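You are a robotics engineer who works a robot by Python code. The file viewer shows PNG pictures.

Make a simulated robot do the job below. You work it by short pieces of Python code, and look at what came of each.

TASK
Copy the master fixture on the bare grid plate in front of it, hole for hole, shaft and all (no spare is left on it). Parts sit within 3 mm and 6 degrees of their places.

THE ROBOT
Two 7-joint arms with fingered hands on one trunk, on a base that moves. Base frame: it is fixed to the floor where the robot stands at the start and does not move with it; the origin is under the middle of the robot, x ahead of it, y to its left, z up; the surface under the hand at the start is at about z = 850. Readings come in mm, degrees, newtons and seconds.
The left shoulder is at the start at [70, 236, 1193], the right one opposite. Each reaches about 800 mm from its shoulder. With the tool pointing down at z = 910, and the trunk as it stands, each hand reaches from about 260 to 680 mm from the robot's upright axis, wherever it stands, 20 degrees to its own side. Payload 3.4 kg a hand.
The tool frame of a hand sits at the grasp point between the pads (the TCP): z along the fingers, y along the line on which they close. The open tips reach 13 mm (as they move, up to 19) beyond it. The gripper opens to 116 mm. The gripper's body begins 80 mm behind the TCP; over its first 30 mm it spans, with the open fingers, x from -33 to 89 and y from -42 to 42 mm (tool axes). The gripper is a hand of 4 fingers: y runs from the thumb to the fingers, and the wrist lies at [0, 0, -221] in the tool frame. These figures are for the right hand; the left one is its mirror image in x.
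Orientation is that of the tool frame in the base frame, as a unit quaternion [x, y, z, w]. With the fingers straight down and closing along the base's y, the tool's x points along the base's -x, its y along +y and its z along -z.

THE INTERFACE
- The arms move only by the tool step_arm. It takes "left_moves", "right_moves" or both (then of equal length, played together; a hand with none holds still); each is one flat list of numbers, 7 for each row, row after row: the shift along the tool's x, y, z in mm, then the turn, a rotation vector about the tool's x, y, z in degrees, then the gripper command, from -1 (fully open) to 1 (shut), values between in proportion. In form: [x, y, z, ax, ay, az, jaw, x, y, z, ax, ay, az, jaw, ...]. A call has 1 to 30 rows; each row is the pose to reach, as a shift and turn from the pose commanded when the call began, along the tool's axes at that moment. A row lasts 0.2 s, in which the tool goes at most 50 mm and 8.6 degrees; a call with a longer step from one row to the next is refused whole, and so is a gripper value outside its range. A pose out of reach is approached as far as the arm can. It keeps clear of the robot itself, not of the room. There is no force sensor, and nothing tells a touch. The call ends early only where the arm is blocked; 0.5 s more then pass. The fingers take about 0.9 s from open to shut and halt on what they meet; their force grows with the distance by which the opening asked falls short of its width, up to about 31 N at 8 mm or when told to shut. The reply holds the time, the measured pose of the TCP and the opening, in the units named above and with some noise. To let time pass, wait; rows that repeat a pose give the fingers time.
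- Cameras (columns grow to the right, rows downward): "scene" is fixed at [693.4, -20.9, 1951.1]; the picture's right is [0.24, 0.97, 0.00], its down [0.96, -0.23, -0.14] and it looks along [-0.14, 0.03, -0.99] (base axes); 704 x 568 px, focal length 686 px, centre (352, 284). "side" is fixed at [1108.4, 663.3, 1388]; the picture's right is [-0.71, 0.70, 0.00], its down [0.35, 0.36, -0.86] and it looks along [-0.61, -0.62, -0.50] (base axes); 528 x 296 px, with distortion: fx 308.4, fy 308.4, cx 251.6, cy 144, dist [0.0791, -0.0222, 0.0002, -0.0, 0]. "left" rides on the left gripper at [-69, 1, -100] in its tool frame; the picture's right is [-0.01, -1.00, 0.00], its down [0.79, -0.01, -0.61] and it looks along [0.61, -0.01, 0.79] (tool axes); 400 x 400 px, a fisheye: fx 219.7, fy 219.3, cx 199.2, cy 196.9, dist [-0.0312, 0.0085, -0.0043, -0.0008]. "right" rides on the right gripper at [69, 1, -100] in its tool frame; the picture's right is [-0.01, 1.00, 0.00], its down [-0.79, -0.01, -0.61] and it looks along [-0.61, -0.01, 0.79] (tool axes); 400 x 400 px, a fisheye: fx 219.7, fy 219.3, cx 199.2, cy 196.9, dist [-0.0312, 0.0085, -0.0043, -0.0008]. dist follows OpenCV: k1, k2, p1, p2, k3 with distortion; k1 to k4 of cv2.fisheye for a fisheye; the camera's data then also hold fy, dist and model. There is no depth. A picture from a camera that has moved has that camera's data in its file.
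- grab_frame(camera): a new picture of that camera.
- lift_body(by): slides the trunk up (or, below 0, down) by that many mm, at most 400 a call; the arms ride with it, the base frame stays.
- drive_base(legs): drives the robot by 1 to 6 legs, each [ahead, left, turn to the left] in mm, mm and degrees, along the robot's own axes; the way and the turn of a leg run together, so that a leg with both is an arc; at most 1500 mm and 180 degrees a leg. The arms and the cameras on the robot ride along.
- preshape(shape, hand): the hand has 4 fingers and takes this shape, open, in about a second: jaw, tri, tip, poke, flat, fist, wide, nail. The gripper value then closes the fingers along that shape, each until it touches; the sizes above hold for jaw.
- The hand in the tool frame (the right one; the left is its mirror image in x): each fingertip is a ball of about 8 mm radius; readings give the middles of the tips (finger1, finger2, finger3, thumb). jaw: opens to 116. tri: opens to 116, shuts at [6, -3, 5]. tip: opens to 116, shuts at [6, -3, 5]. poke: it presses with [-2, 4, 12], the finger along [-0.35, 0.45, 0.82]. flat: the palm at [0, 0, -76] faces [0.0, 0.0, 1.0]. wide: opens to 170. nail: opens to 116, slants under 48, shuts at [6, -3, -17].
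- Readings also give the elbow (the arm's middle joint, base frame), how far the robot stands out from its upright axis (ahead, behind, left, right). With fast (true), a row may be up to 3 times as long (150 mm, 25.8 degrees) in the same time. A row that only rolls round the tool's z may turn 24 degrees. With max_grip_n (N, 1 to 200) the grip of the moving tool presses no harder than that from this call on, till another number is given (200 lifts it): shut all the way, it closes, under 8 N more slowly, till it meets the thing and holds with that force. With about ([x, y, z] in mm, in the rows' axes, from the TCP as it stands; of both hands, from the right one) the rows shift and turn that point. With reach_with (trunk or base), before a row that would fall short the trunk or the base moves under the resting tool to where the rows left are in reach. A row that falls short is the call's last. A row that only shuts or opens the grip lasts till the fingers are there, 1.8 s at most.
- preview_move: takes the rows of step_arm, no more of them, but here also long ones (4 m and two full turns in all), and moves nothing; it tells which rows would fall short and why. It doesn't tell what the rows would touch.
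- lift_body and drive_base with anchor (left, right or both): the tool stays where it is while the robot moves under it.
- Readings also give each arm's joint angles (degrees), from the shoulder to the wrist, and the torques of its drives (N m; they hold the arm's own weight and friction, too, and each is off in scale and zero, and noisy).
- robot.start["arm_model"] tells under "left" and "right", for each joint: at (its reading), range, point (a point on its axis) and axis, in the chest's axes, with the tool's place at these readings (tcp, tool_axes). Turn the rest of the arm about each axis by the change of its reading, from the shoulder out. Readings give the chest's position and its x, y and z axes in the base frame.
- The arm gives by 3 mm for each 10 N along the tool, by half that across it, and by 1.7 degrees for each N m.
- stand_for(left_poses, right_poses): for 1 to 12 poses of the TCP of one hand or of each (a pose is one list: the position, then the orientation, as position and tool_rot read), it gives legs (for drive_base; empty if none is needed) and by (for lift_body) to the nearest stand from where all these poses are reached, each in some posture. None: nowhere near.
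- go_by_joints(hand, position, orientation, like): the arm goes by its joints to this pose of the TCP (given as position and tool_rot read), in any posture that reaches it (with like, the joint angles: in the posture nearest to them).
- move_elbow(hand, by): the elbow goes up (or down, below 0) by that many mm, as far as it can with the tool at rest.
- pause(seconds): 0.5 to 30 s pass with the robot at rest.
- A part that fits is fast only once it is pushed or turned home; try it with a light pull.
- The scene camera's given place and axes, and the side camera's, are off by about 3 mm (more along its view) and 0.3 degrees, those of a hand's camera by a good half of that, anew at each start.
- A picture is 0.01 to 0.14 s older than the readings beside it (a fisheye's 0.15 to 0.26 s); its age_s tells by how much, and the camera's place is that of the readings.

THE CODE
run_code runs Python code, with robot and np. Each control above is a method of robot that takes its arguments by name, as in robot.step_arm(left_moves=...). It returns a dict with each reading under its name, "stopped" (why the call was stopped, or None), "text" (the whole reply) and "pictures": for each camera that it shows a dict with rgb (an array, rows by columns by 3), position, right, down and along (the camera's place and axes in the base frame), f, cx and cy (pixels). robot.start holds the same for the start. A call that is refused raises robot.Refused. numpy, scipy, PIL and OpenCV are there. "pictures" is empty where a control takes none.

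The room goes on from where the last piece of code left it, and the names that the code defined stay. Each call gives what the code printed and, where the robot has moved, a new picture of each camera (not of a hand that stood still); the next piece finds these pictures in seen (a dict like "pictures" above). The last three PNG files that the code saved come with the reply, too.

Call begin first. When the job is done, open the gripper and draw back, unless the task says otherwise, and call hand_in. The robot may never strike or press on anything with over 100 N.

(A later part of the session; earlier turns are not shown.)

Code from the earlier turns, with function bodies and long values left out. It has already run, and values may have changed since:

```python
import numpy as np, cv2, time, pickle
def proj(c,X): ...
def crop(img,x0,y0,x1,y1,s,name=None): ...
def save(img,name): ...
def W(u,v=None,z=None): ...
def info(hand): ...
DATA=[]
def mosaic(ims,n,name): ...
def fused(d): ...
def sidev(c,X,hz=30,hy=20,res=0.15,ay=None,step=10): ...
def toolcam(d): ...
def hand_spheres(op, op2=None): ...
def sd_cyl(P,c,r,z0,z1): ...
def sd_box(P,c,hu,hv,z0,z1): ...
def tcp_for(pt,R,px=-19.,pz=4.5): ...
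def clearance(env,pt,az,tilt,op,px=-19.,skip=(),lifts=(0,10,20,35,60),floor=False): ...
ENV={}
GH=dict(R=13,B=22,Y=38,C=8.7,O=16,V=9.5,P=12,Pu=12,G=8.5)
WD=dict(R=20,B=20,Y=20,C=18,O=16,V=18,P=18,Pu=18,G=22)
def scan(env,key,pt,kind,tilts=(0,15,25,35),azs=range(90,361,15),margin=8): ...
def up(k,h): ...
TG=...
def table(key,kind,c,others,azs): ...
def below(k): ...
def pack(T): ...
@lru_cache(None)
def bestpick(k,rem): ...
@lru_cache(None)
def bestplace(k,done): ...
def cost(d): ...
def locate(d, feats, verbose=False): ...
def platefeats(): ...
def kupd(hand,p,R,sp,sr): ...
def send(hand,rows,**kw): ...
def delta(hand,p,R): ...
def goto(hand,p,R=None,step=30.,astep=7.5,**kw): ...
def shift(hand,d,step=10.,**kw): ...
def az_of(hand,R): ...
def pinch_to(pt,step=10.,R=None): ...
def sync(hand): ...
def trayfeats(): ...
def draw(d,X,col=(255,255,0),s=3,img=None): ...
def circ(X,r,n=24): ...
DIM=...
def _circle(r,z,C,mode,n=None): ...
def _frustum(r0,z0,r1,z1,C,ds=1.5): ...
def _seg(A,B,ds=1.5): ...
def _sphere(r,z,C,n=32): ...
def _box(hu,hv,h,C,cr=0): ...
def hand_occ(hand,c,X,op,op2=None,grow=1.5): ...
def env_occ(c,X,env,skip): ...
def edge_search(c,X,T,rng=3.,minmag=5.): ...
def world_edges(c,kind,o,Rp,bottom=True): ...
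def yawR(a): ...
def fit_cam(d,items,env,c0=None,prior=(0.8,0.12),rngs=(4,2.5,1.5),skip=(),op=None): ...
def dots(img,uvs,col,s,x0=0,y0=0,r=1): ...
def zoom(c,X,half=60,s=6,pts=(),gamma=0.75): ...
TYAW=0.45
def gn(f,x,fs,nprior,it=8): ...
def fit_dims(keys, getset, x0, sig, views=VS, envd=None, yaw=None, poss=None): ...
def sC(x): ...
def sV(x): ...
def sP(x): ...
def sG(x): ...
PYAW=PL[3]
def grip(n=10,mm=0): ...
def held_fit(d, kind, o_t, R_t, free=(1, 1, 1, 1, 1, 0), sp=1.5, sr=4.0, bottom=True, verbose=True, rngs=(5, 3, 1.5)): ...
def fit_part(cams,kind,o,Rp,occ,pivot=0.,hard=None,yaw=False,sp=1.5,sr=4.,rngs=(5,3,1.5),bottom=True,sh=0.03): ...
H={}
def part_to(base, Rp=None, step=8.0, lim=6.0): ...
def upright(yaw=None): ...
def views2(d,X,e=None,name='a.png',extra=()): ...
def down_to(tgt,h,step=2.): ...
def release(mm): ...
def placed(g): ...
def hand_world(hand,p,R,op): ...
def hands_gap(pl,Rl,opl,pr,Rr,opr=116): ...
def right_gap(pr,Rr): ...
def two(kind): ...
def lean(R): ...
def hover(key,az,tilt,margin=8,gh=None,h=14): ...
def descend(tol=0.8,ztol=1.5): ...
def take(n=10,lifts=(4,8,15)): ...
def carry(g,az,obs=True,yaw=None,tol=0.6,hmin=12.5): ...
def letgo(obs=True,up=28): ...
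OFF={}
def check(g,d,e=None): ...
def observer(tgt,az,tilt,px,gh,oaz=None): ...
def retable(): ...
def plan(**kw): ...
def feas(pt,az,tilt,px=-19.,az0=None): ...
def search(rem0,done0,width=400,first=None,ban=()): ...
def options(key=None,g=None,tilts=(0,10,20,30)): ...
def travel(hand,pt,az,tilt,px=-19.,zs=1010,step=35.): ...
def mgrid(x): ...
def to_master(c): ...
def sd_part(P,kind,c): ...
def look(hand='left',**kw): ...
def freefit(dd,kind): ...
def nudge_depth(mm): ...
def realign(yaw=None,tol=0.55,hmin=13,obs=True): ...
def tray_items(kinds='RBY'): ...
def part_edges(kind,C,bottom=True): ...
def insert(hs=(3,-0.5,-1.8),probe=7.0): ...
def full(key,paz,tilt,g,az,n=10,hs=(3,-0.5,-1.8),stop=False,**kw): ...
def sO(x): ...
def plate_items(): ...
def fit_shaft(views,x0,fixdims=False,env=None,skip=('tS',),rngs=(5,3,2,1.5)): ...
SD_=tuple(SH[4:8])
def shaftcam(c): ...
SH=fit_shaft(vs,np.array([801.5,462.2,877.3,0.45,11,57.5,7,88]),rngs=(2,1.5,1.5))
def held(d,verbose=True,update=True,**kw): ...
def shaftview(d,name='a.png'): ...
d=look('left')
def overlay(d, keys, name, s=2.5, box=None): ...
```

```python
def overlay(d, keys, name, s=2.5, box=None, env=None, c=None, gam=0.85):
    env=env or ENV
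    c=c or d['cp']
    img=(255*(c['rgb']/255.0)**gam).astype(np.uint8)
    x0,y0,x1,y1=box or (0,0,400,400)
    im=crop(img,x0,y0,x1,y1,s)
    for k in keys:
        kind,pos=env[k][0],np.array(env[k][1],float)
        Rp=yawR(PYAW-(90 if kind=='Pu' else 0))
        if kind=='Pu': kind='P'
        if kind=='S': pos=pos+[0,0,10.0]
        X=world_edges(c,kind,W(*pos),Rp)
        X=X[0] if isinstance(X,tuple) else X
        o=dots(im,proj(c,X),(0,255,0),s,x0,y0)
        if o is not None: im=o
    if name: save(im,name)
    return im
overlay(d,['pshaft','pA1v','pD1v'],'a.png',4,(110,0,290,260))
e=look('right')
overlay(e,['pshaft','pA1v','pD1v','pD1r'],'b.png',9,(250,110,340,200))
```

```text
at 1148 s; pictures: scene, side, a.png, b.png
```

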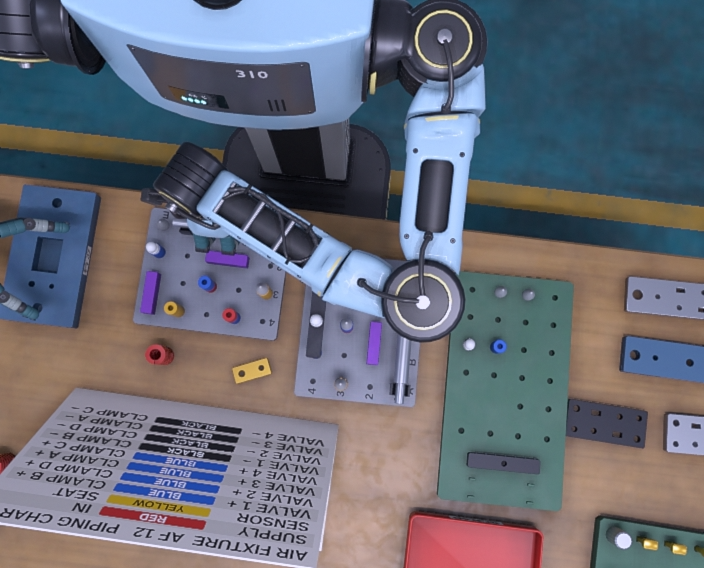

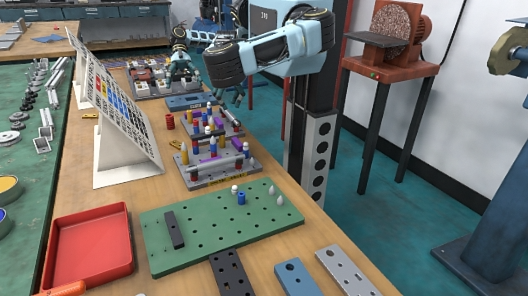

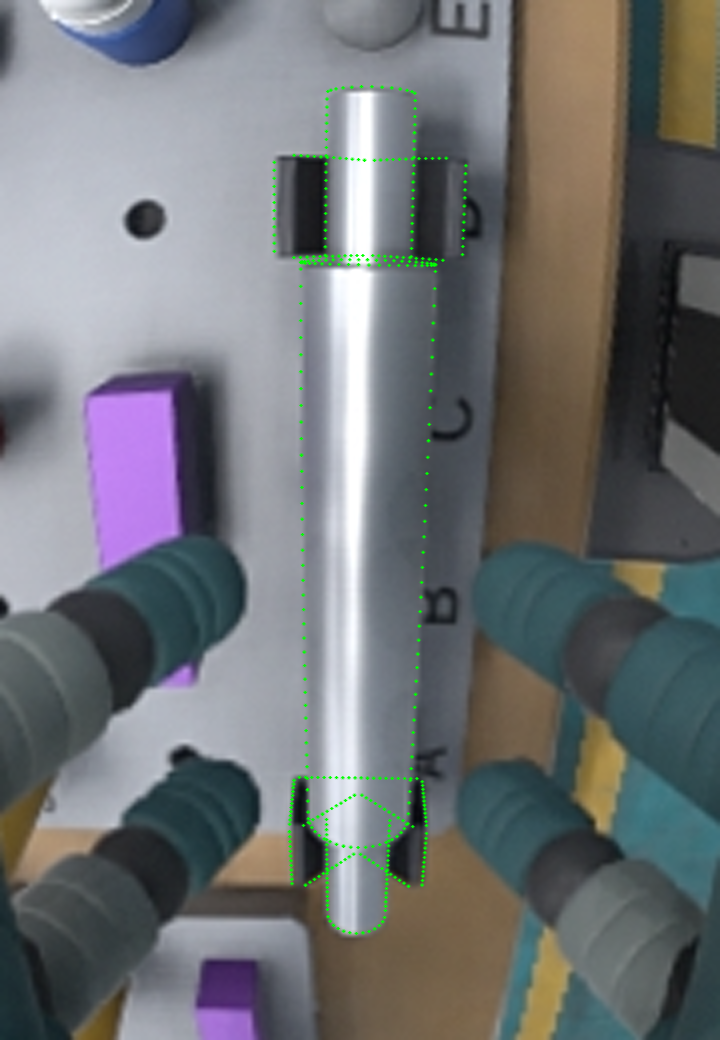

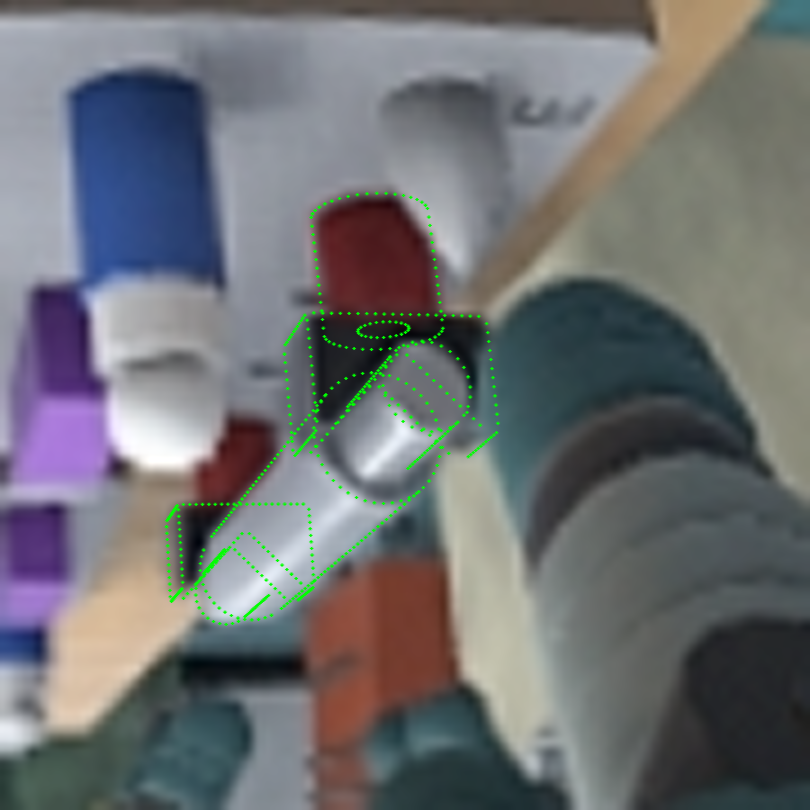

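```python
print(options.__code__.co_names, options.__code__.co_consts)
for key,g in [('tC2','C3c'),('tC1','C3c')]:
    print(key,g); print(options(key,g))
print(ENV['tC1'],ENV['tC2'],ENV['tO2'],ENV['tB1'])
```

```text
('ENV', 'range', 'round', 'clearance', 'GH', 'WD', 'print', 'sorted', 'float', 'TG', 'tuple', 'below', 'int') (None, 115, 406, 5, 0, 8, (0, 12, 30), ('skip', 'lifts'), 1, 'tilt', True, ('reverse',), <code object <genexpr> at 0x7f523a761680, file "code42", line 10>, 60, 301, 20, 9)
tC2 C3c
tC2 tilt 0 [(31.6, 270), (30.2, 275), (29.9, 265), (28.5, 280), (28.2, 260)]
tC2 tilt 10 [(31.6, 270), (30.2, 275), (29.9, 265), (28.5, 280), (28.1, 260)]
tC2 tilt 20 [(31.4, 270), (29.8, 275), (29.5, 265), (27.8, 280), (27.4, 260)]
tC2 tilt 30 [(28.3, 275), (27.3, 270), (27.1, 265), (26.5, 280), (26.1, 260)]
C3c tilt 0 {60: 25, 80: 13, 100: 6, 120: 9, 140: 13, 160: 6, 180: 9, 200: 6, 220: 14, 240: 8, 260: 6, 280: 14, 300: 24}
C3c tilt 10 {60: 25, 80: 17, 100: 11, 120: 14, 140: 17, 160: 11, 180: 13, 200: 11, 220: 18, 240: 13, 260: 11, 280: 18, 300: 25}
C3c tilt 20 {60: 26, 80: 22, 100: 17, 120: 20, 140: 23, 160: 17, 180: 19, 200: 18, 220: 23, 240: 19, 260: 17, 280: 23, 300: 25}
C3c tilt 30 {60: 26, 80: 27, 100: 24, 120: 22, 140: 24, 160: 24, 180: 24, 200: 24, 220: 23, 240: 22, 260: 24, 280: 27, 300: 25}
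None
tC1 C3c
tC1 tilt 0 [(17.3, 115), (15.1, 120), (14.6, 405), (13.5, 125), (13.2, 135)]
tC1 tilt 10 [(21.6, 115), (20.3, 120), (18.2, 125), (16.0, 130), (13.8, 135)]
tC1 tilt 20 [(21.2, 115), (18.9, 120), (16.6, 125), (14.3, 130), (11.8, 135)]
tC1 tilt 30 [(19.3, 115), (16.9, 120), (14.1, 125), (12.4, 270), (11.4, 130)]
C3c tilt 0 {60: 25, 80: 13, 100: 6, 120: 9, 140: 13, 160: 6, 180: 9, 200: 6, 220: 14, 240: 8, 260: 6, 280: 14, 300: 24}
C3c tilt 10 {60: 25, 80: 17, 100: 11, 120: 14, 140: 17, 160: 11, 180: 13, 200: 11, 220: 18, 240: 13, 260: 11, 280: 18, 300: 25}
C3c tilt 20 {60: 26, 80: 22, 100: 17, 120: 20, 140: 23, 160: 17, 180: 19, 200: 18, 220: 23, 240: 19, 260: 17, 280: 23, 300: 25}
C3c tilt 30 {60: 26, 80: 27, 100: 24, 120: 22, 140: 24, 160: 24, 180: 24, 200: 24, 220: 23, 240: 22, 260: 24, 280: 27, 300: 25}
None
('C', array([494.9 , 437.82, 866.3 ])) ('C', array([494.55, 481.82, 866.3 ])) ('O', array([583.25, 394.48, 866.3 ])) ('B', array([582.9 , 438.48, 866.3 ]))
at 1148 s; pictures: none, as the robot has not moved
```

```python
ENV['pbridge']=('G',TG['bridge'][1].copy())
options(None,'C3c')
options('tO2','C4o')
ENV['pC3c']=('C',TG['C3c'][1].copy())
options(None,'C4o')
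del ENV['pbridge']
for az in (269,89):
    print('bridge w cone',az,clearance(ENV,TG['bridge'][1]+[0,0,9],az,0,31,px=0,skip=('pB4r','pD4y','pB4b')))
del ENV['pC3c']
for az in (269,89):
    print('bridge',az,clearance(ENV,TG['bridge'][1]+[0,0,9],az,0,31,px=0,skip=('pB4r','pD4y','pB4b')))
print(GH,WD)
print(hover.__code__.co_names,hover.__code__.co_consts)
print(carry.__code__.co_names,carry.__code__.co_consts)
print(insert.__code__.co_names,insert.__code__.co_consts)
```

```text
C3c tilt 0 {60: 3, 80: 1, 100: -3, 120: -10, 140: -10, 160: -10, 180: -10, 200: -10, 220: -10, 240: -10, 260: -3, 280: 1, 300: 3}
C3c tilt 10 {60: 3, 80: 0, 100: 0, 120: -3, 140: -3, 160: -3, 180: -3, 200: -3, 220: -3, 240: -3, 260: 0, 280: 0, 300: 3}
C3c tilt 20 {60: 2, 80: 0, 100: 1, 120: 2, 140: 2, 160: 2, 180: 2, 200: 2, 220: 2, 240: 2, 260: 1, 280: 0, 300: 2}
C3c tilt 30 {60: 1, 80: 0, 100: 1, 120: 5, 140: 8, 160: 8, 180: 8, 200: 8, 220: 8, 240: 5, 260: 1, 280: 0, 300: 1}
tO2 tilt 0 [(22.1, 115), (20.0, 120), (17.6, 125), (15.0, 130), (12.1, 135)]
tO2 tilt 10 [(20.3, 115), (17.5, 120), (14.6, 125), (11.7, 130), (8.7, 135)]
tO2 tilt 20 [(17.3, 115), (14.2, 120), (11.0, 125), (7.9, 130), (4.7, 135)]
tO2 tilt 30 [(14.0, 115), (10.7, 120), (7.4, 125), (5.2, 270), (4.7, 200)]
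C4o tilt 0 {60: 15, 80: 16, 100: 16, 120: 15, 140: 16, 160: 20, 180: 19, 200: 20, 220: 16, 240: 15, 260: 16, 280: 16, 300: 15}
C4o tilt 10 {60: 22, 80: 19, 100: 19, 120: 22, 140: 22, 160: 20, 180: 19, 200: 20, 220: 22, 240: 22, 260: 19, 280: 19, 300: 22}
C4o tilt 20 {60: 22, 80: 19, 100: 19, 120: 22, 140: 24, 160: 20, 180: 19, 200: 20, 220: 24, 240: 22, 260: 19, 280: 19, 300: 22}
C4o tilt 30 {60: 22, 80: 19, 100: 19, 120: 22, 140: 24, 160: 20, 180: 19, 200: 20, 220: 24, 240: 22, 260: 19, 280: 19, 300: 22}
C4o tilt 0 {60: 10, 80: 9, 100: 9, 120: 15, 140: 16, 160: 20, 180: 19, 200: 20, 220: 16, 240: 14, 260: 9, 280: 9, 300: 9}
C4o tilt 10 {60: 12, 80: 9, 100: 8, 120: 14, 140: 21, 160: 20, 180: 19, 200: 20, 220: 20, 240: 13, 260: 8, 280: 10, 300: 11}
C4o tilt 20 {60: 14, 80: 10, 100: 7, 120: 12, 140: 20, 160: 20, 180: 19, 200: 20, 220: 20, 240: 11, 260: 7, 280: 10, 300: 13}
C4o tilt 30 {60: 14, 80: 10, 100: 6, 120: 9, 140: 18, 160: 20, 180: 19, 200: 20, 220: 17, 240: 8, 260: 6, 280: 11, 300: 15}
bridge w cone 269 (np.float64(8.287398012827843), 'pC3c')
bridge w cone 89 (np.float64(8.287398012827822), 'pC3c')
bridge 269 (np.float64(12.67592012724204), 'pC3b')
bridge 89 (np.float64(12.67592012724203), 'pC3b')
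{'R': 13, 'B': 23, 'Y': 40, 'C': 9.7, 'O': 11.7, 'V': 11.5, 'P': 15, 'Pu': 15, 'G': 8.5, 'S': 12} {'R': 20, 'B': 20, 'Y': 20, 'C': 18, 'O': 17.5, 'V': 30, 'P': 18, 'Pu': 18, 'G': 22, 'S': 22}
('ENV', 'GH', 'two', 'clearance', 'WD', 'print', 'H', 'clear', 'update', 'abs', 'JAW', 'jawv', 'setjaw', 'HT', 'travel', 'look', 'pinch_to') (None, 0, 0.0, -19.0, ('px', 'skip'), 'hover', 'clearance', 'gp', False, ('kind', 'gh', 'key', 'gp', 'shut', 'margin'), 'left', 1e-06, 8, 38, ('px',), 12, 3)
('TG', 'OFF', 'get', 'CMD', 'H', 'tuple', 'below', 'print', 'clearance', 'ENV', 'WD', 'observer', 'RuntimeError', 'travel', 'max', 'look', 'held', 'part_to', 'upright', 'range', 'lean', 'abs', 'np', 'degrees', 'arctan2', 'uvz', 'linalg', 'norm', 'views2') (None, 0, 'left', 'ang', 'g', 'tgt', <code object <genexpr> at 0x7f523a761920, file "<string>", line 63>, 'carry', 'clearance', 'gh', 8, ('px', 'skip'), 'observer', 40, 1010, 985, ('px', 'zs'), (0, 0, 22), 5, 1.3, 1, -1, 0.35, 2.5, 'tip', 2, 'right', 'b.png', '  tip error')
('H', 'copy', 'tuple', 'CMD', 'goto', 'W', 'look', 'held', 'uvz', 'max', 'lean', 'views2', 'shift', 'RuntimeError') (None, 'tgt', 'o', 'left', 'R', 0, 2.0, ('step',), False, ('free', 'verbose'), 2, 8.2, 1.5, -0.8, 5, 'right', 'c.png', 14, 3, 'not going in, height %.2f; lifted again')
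at 1148 s; pictures: none, as the robot has not moved
```

```python
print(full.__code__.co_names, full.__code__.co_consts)
print(feas(ENV['tC2'][1]+[0,0,9.7],272,20), feas(TG['C3c'][1]+[0,0,9.7],278,20))
hover('tC2',272,20)
descend()
```

```text
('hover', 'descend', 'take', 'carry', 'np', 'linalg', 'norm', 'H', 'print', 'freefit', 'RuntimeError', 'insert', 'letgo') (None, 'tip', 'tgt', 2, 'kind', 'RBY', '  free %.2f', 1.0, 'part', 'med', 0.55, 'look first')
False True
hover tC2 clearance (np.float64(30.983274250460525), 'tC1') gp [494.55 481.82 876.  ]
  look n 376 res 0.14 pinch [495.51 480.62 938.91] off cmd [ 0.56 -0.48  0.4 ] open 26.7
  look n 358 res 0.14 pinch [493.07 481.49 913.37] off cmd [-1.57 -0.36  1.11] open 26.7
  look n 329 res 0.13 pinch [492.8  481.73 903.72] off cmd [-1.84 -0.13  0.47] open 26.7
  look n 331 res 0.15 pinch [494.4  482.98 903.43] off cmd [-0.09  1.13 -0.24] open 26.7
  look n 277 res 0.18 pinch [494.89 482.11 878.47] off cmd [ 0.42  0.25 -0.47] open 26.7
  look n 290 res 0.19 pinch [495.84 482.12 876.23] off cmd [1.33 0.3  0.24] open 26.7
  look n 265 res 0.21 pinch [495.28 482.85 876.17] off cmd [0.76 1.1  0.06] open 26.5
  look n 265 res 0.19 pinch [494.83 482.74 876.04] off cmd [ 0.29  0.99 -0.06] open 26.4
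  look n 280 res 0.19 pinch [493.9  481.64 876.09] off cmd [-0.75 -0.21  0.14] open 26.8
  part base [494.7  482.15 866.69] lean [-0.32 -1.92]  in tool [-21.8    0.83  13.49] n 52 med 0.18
at 1170 s; pictures: scene, left, side
```

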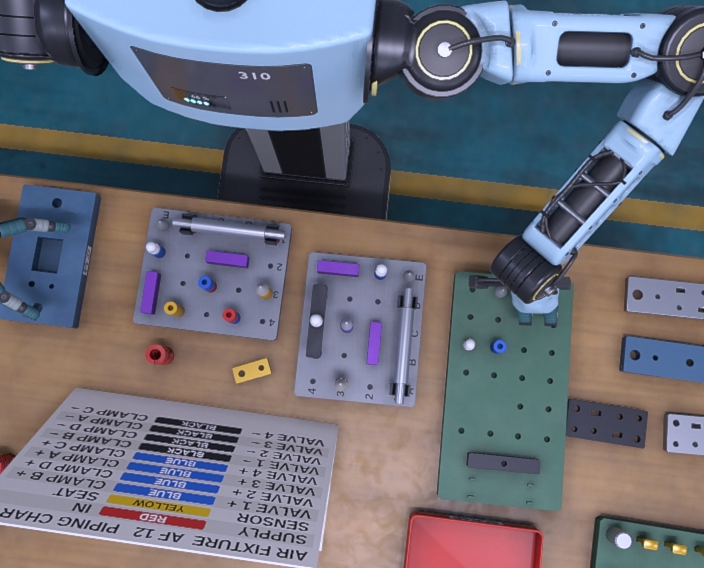

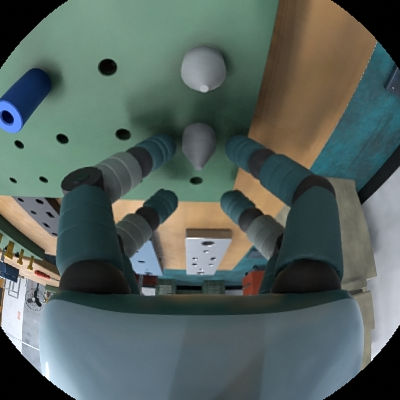

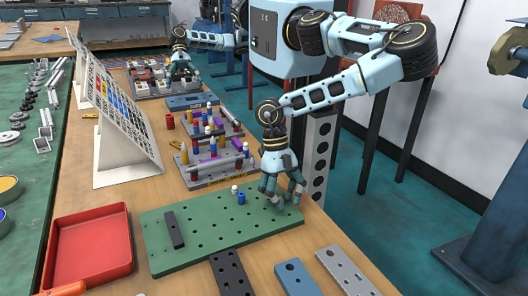

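```python
print(info('left'))
take(10)
print(info('left'))
```

```text
left uvz [494.97 498.45 886.6 ] open 26.8 joints [68.4, 102.4, -99.5, 132.8, 55.1, -77.5, 41.7] elbow [ 256.  549. 1232.]
None
  grip open 8.5 [[-19.1, 15.4, 3.9], [18.7, 6.6, 4.2], [19.5, -5.5, 4.3], [-18.5, -13.3, 4.6]]
  look n 245 res 0.17 pinch [494.05 481.78 876.01] off cmd [-0.39 -0.01  0.02] open 8.5
  part base [495.   482.21 866.47] lean [ 0.57 -1.36]  in tool [-21.93   0.98  13.58] n 39 med 0.17
  look n 240 res 0.16 pinch [494.2  482.2  887.72] off cmd [-0.24  0.41 -0.28] open 8.5
  part base [495.22 482.45 878.26] lean [-0.09 -0.36]  in tool [-22.06   1.05  13.46] n 39 med 0.32
  look n 277 res 0.15 pinch [493.65 482.42 902.51] off cmd [-0.79  0.64 -0.51] open 8.5
  part base [494.58 483.01 892.89] lean [ 0.45 -2.31]  in tool [-21.79   0.96  13.72] n 38 med 0.08
left uvz [492.24 498.94 913.4 ] open 8.5 joints [71.7, 105.4, -97.4, 135.3, 58.5, -81.3, 38.8] elbow [ 244.  548. 1237.]
None
at 1177 s; pictures: scene, left, side, a.png
```

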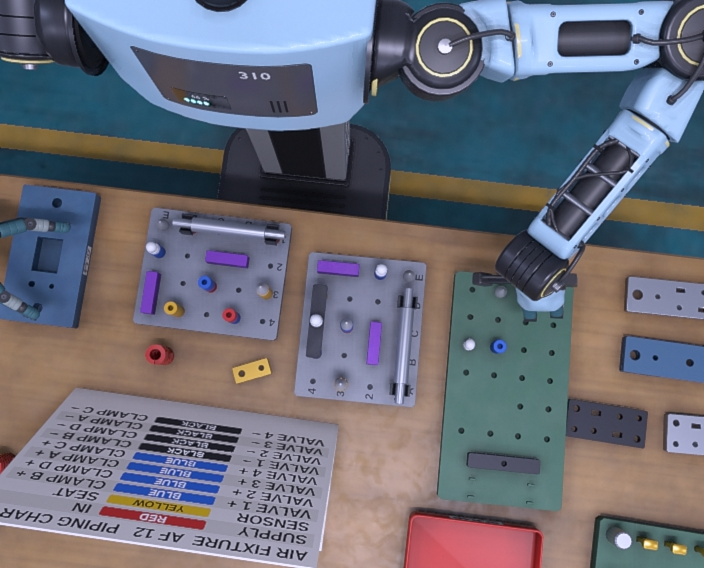

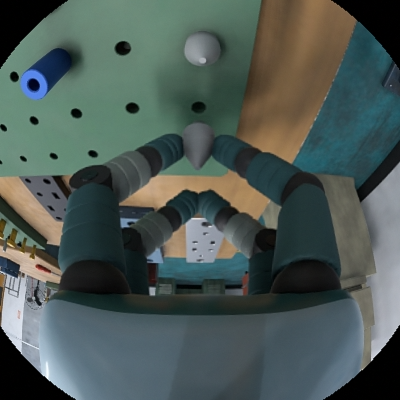

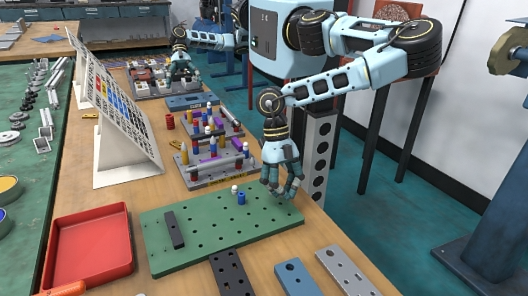

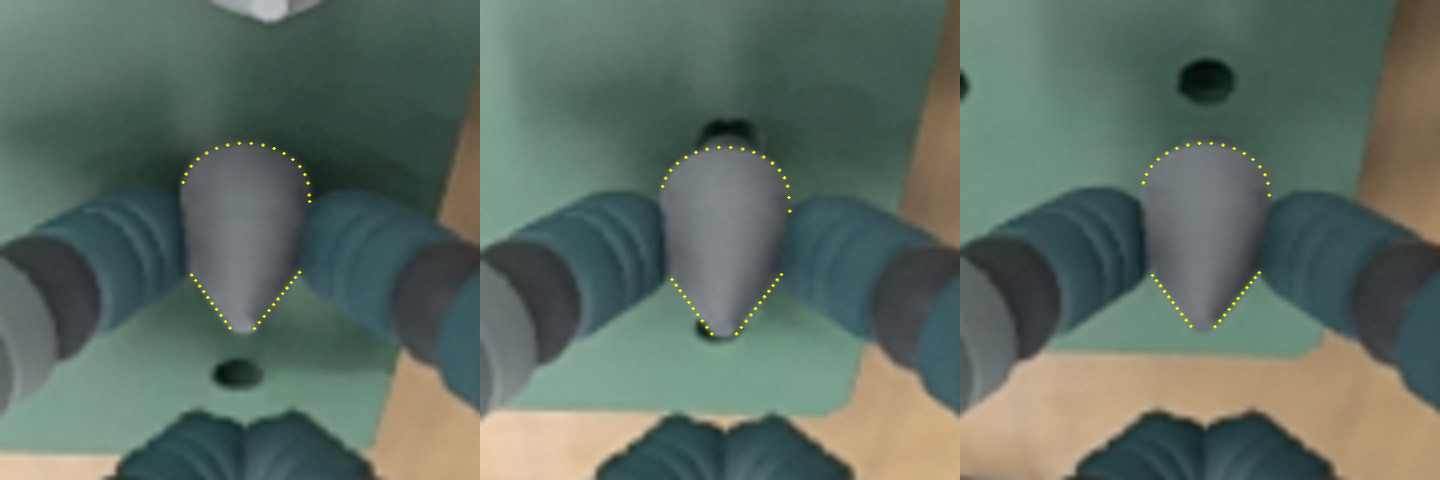

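```python
carry('C3c',278)
print(info('left'))
```

```text
carry C3c clearance (np.float64(22.624588911783555), 'pB4r') tgt [535.79 -22.58 916.  ]
  gap between hands 106
  look n 637 res 0.20 pinch [534.46 -21.69 964.53] off cmd [-1.32  0.89 -1.17] open 8.5
  part base [535.36 -21.18 954.93] lean [ 1.05 -1.21]  in tool [-21.92   0.99  13.65] n 38 med 0.11
  look n 625 res 0.25 pinch [536.51 -22.15 947.27] off cmd [ 1.81  0.7  -0.26] open 7.8
  part base [537.28 -21.86 937.62] lean [-0.7  -0.25]  in tool [-21.95   0.69  13.69] n 38 med 0.13
  look n 620 res 0.24 pinch [535.62 -22.29 937.99] off cmd [ 0.62  0.54 -0.12] open 7.8
  part base [536.37 -22.06 928.28] lean [-0.72  0.1 ]  in tool [-22.03   0.67  13.74] n 39 med 0.10
  look n 611 res 0.21 pinch [535.29 -22.74 937.91] off cmd [ 0.27  0.03 -0.26] open 7.8
  part base [536.06 -22.55 928.19] lean [-0.74  0.37]  in tool [-22.08   0.69  13.73] n 39 med 0.12
  tip error [ 0.39 -0.04  3.19]
left uvz [532.8   -6.35 949.4 ] open 7.8 joints [86.0, -4.9, -97.9, 93.7, 90.3, -100.8, 107.4] elbow [ 558.  226. 1202.]
None
at 1191 s; pictures: scene, left, side, b.png
```

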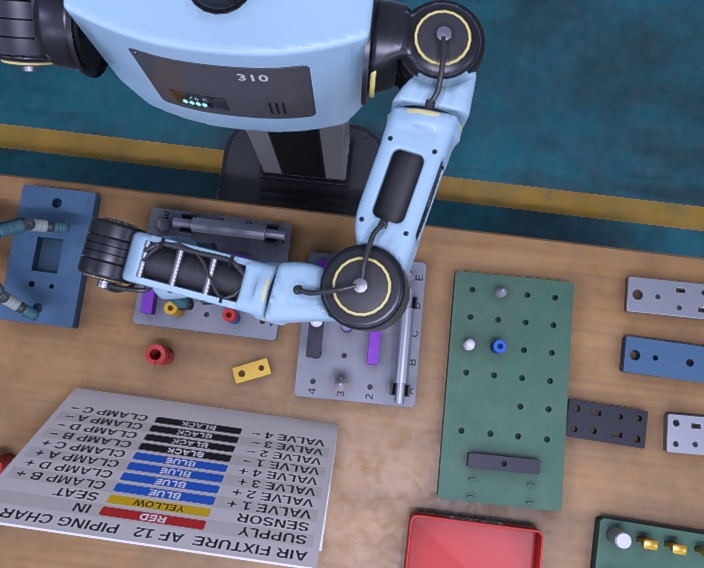

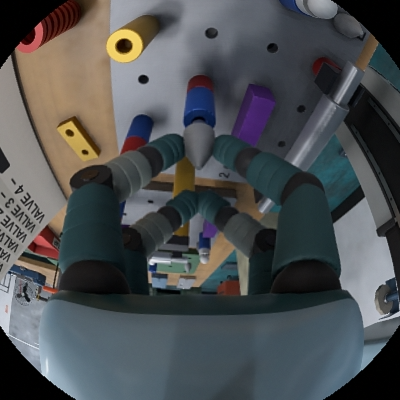

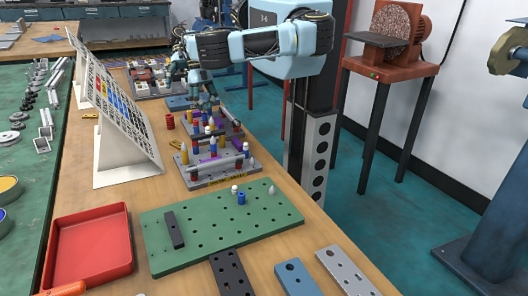

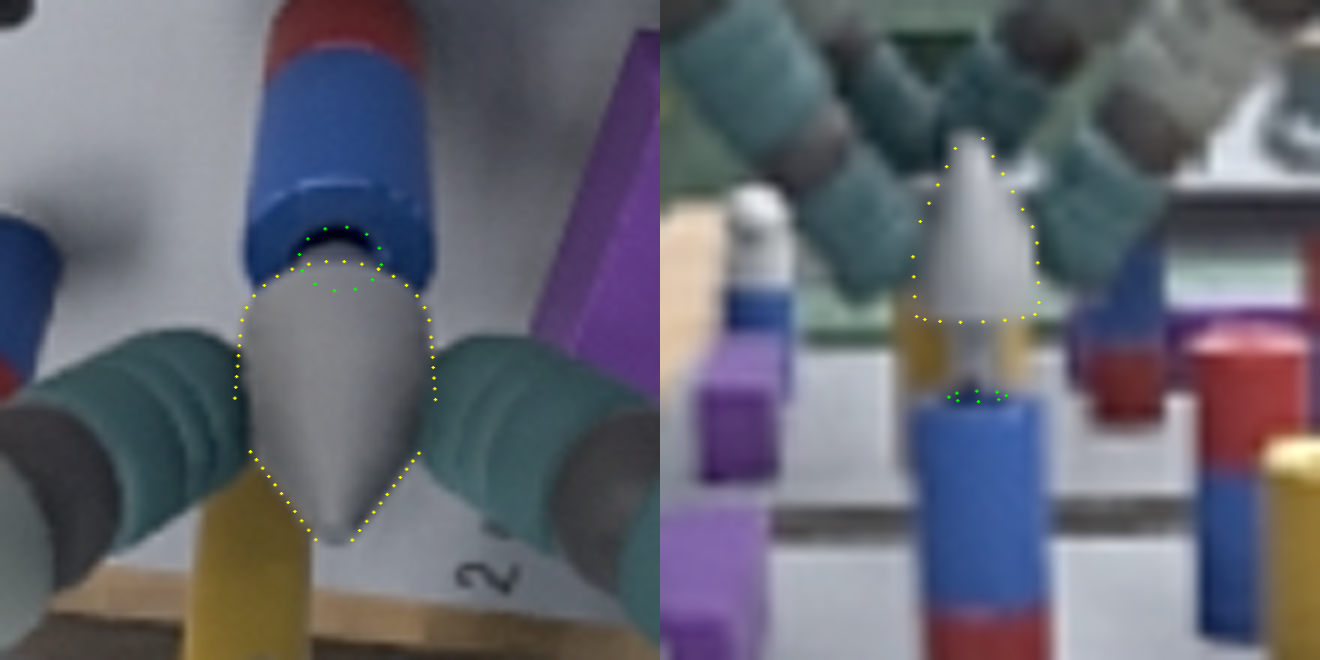

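```python
insert((3,-0.3,-1.3))
```

```text
part base [535.82 -22.79 923.08] lean [-0.58  0.16]  in tool [-22.02   0.66  13.7 ] n 40 med 0.14
  part base [535.88 -23.23 918.79] lean [-0.94  0.09]  in tool [-22.03   0.68  13.77] n 40 med 0.12
  part base [535.55 -23.11 915.93] lean [ 0.31 -2.41]  in tool [-21.47   0.49  13.51] n 38 med 0.15
  part base [535.53 -23.04 915.83] lean [ 0.31 -2.32]  in tool [-21.39   0.55  13.24] n 38 med 0.17
at 1196 s; pictures: scene, left, side
```

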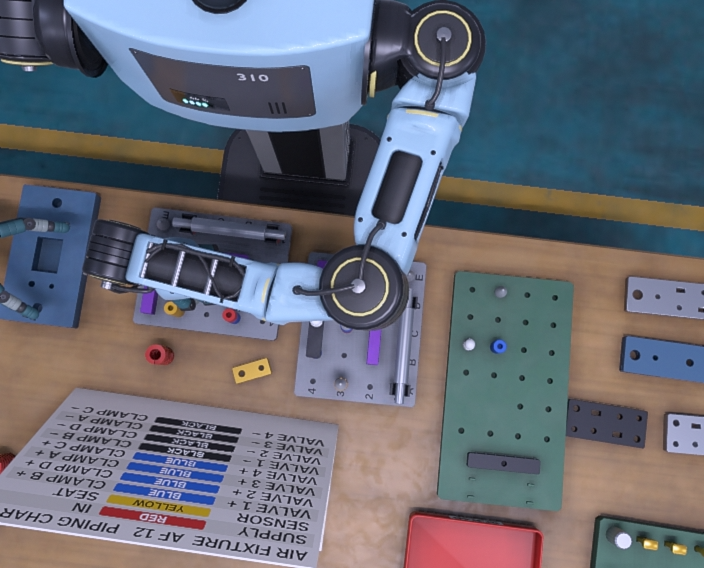

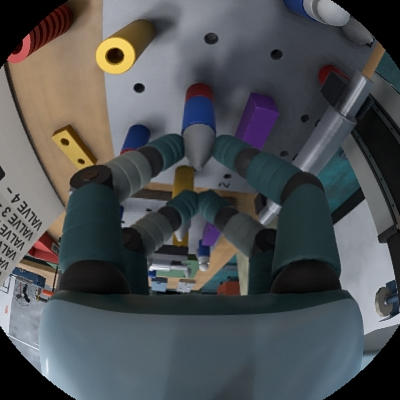

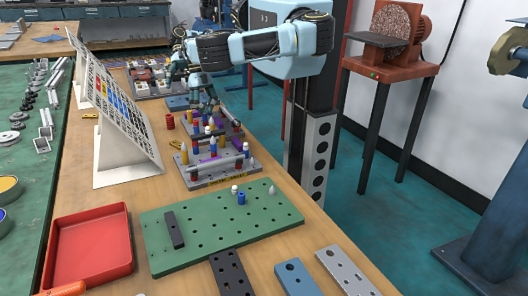

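```python
letgo()
```

```text
open 26.6
  look n 627 res 0.24 pinch [534.1  -23.04 952.33] off cmd [-0.9  -0.29 -0.09] open 26.6
  check C3c offset [-0.22 -0.05 -0.  ] lean [ 0.64 -1.97] yaw 0.0 n 51 med 0.25
at 1201 s; pictures: scene, left, side, c.png
```

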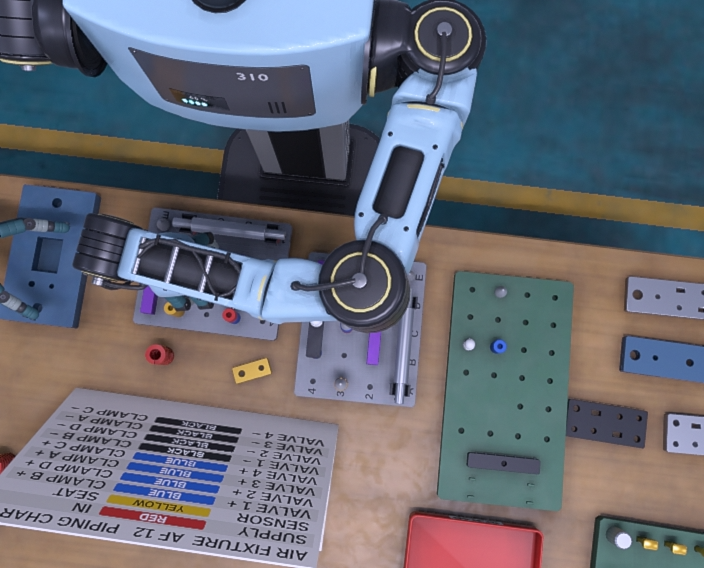

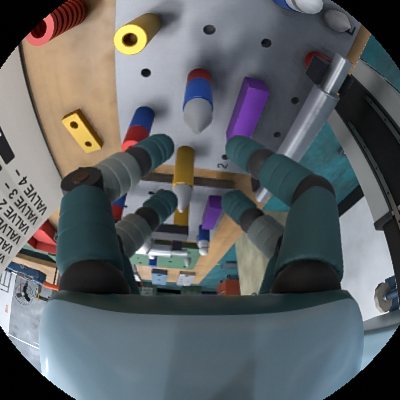

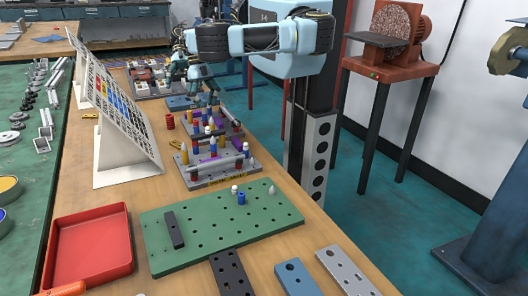

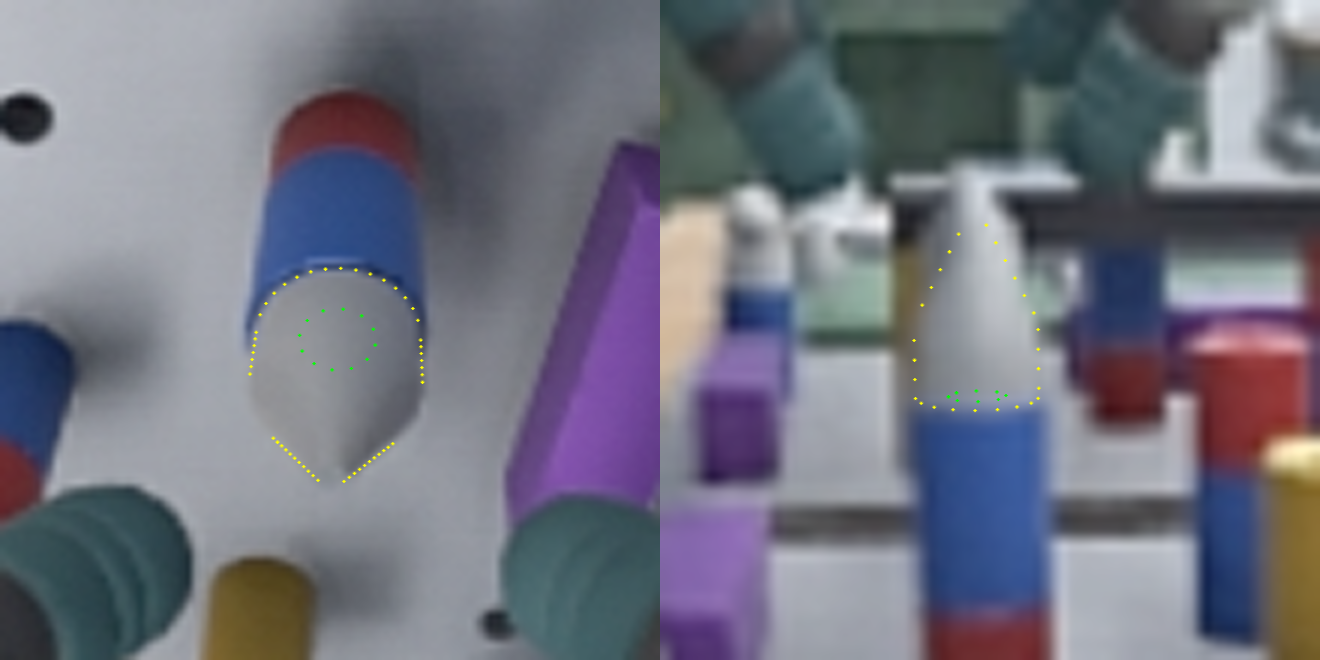

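```python
print({k:np.round(v,2) for k,v in OFF.items()})
print(feas(ENV['tG'][1]+[0,0,9],270.45,0,px=0.0), feas(TG['bridge'][1]+[0,0,9],269.15,0,px=0.0))
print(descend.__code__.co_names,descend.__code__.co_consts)
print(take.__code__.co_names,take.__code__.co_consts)
hover('tG',270+TYAW,0,gh=9.3)
print(info('left'))
```

```text
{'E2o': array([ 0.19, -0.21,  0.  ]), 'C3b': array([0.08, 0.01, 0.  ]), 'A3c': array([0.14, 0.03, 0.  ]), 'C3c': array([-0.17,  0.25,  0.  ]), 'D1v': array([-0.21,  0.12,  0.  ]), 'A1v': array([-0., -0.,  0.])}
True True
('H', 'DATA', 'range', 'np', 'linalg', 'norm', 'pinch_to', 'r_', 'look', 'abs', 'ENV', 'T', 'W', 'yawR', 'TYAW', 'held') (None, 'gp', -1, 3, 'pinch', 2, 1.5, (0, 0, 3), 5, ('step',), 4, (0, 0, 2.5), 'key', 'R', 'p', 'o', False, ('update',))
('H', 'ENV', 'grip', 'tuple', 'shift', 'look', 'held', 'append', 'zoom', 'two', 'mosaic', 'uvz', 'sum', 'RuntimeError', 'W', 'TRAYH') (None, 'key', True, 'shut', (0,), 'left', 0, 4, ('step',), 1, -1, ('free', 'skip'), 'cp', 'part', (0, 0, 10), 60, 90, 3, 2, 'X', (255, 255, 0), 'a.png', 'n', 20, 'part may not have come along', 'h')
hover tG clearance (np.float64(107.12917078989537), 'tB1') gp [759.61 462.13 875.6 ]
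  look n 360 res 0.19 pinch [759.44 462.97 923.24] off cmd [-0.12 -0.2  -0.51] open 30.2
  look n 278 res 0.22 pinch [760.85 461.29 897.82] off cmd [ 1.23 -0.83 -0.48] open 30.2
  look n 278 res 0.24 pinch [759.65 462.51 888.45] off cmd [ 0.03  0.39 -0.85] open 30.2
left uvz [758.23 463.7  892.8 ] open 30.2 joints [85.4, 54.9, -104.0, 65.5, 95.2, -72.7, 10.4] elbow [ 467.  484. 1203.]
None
at 1213 s; pictures: scene, left, side
```

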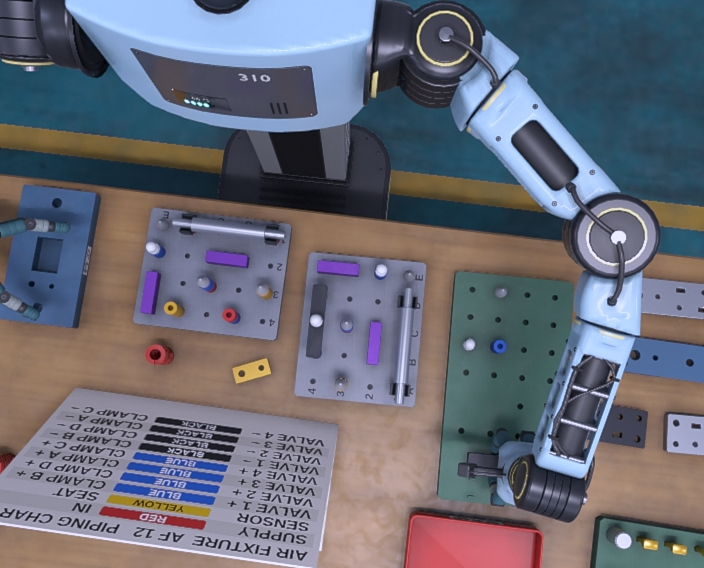

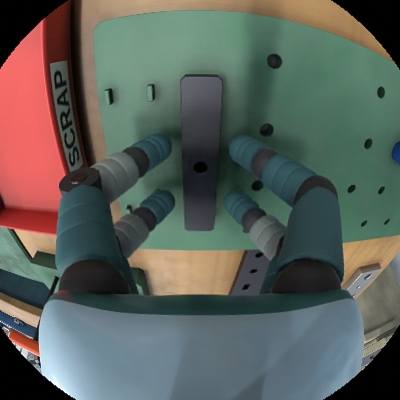

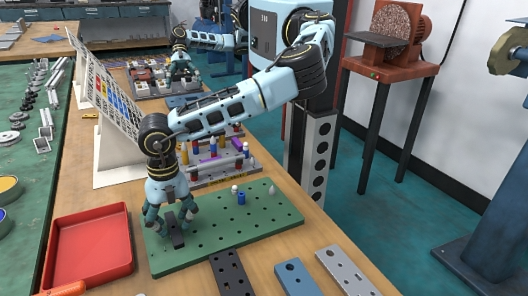

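```python
descend()
d=DATA[-1]
def partview(d,name,box=(130,40,270,260),s=4.5,gam=0.7):
    c=d['cp']; img=(255*(c['rgb']/255.0)**gam).astype(np.uint8)
    im=crop(img,*box,s)
    X=d['part']['X']
    o=dots(im,proj(c,X),(255,255,0),s,box[0],box[1])
    if o is not None: im=o
    if name: save(im,name)
    return im
print(d['part'].keys())
partview(d,'a.png')
```

```text
look n 280 res 0.24 pinch [760.51 461.9  878.52] off cmd [ 0.9  -0.22 -0.08] open 30.2
  look n 276 res 0.25 pinch [759.5  462.82 876.03] off cmd [-0.12  0.7   0.43] open 30.2
  part base [759.58 462.16 866.53] lean [-0.59 -0.09] yaw 0.5 in tool [-0.62  0.07 14.  ] n 104 med 0.29
Traceback (most recent call last):
  File "code104", line 11, in <module>
    print(d['part'].keys())
          ^^^^^^^^^^^^^^
AttributeError: 'tuple' object has no attribute 'keys'
at 1216 s; pictures: scene, left, side
```

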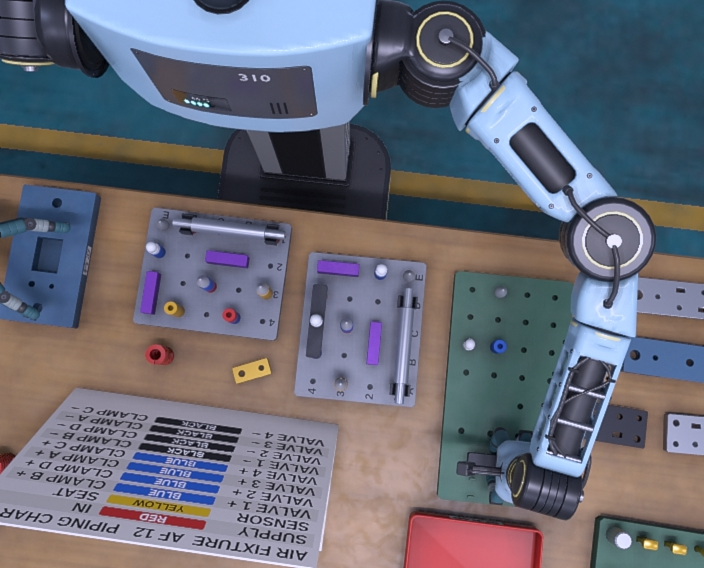

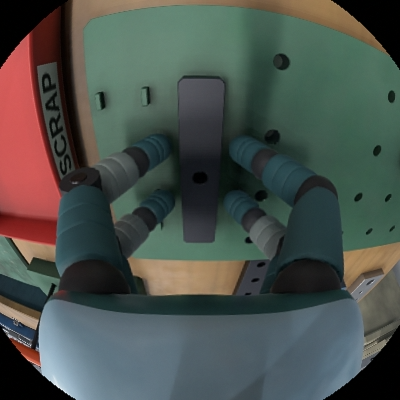

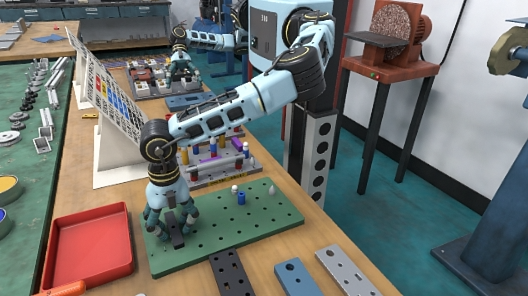

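```python
def partview(d,name,box=(130,40,270,260),s=4.5,gam=0.7):
    c=d['cp']; img=(255*(c['rgb']/255.0)**gam).astype(np.uint8)
    im=crop(img,*box,s)
    X=d['part'][2]['X']
    o=dots(im,proj(c,X),(255,255,0),s,box[0],box[1])
    if o is not None: im=o
    if name: save(im,name)
    return im
shift('left',(0,0,-0.6),step=1)
take(14)
partview(DATA[-1],'b.png')
print(info('left'))
```

```text
grip open 18.9 [[-18.4, 16.8, 4.5], [19.2, 16.5, 4.4], [18.1, -15.9, 4.7], [-17.8, -15.0, 4.0]]
  look n 164 res 0.15 pinch [759.   463.02 874.75] off cmd [-0.58  0.72 -0.36] open 18.9
  part base [759.56 462.93 863.08] lean [ 0.14 -3.84] yaw 0.4 in tool [-0.06  0.56 16.17] n 75 med 0.26
  look n 167 res 0.15 pinch [758.43 462.45 886.65] off cmd [-1.15  0.16 -0.46] open 18.8
  part base [759.   462.17 875.65] lean [ 0.2  -3.12] yaw 0.4 in tool [-0.26  0.55 15.5 ] n 89 med 0.20
  look n 178 res 0.13 pinch [758.29 463.38 901.12] off cmd [-1.29  1.08 -0.99] open 18.8
  part base [758.84 463.15 889.81] lean [ 0.5  -3.48] yaw 0.4 in tool [-0.21  0.54 15.82] n 90 med 0.23
Traceback (most recent call last):
  File "code105", line 11, in <module>
    partview(DATA[-1],'b.png')
    ~~~~~~~~^^^^^^^^^^^^^^^^^^
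  File "code105", line 5, in partview
    o=dots(im,proj(c,X),(255,255,0),s,box[0],box[1])
TypeError: only length-1 arrays can be converted to Python scalars
at 1222 s; pictures: scene, left, side, a.png
```

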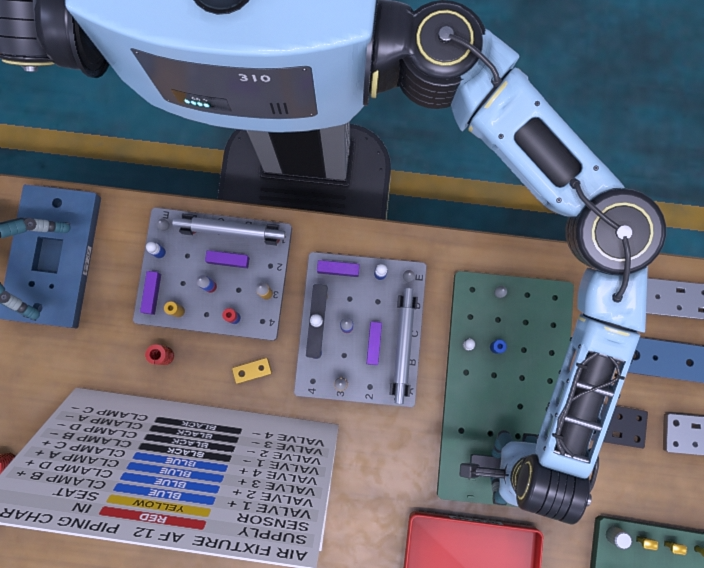

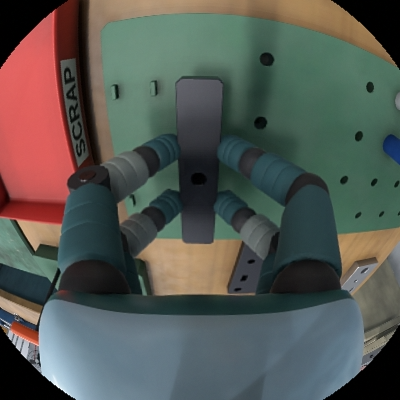

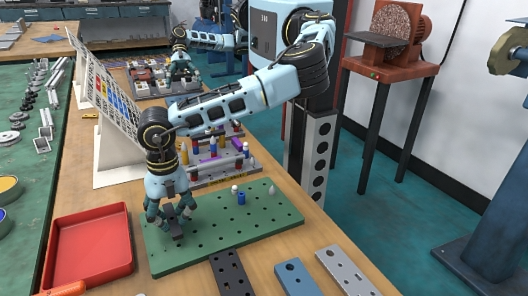

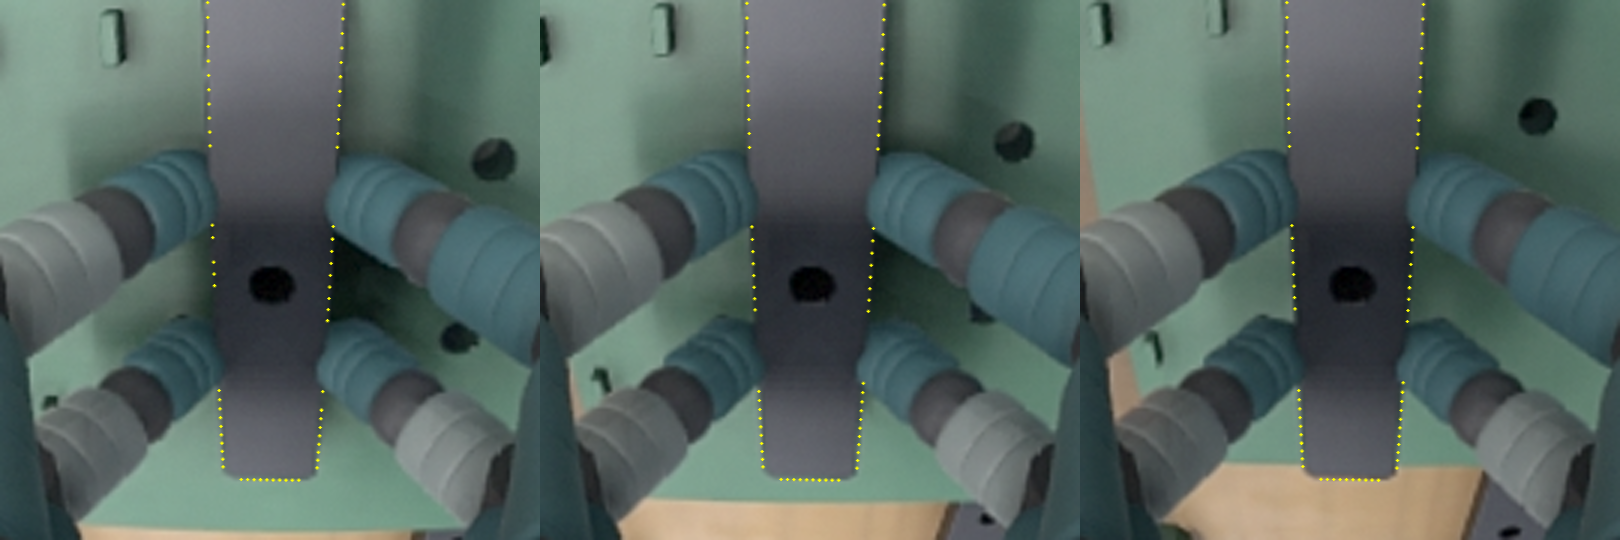

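```python
d0,d1,d2,d3=DATA[-4],DATA[-3],DATA[-2],DATA[-1]
def pv(d,o,Rp,kind='G',box=(150,55,250,255),s=5,gam=0.7):
    c=d['cp']; img=(255*(c['rgb']/255.0)**gam).astype(np.uint8)
    im=crop(img,*box,s)
    X=world_edges(c,kind,o,Rp); X=X[0] if isinstance(X,tuple) else X
    r=dots(im,proj(c,X),(255,255,0),s,box[0],box[1])
    return im if r is None else r
o_tr=W(759.6,462.15,866.3); R_tr=yawR(TYAW)
o_in=d1['R'].T@(o_tr-d1['p']); R_in=d1['R'].T@R_tr
print(o_in, np.round(R_in,3), H['o'], np.round(H['R'],3))
ims=[pv(d0,o_tr,R_tr),pv(d1,o_tr,R_tr),pv(d3,d3['p']+d3['R']@o_in,d3['R']@R_in)]
save(np.hstack(ims),'a.png')
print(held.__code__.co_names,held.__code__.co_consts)
```

```text
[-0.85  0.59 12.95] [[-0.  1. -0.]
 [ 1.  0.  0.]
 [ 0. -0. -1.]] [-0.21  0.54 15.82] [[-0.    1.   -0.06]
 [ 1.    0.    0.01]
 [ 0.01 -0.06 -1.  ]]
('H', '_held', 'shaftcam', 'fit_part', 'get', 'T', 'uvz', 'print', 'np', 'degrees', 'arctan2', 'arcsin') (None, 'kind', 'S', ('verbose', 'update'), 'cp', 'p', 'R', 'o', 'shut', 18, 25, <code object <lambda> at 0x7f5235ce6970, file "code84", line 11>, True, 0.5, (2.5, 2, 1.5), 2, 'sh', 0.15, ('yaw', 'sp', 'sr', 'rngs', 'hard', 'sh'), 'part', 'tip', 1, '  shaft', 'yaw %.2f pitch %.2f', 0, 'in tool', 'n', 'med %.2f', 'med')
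at 1222 s; pictures: a.png
```

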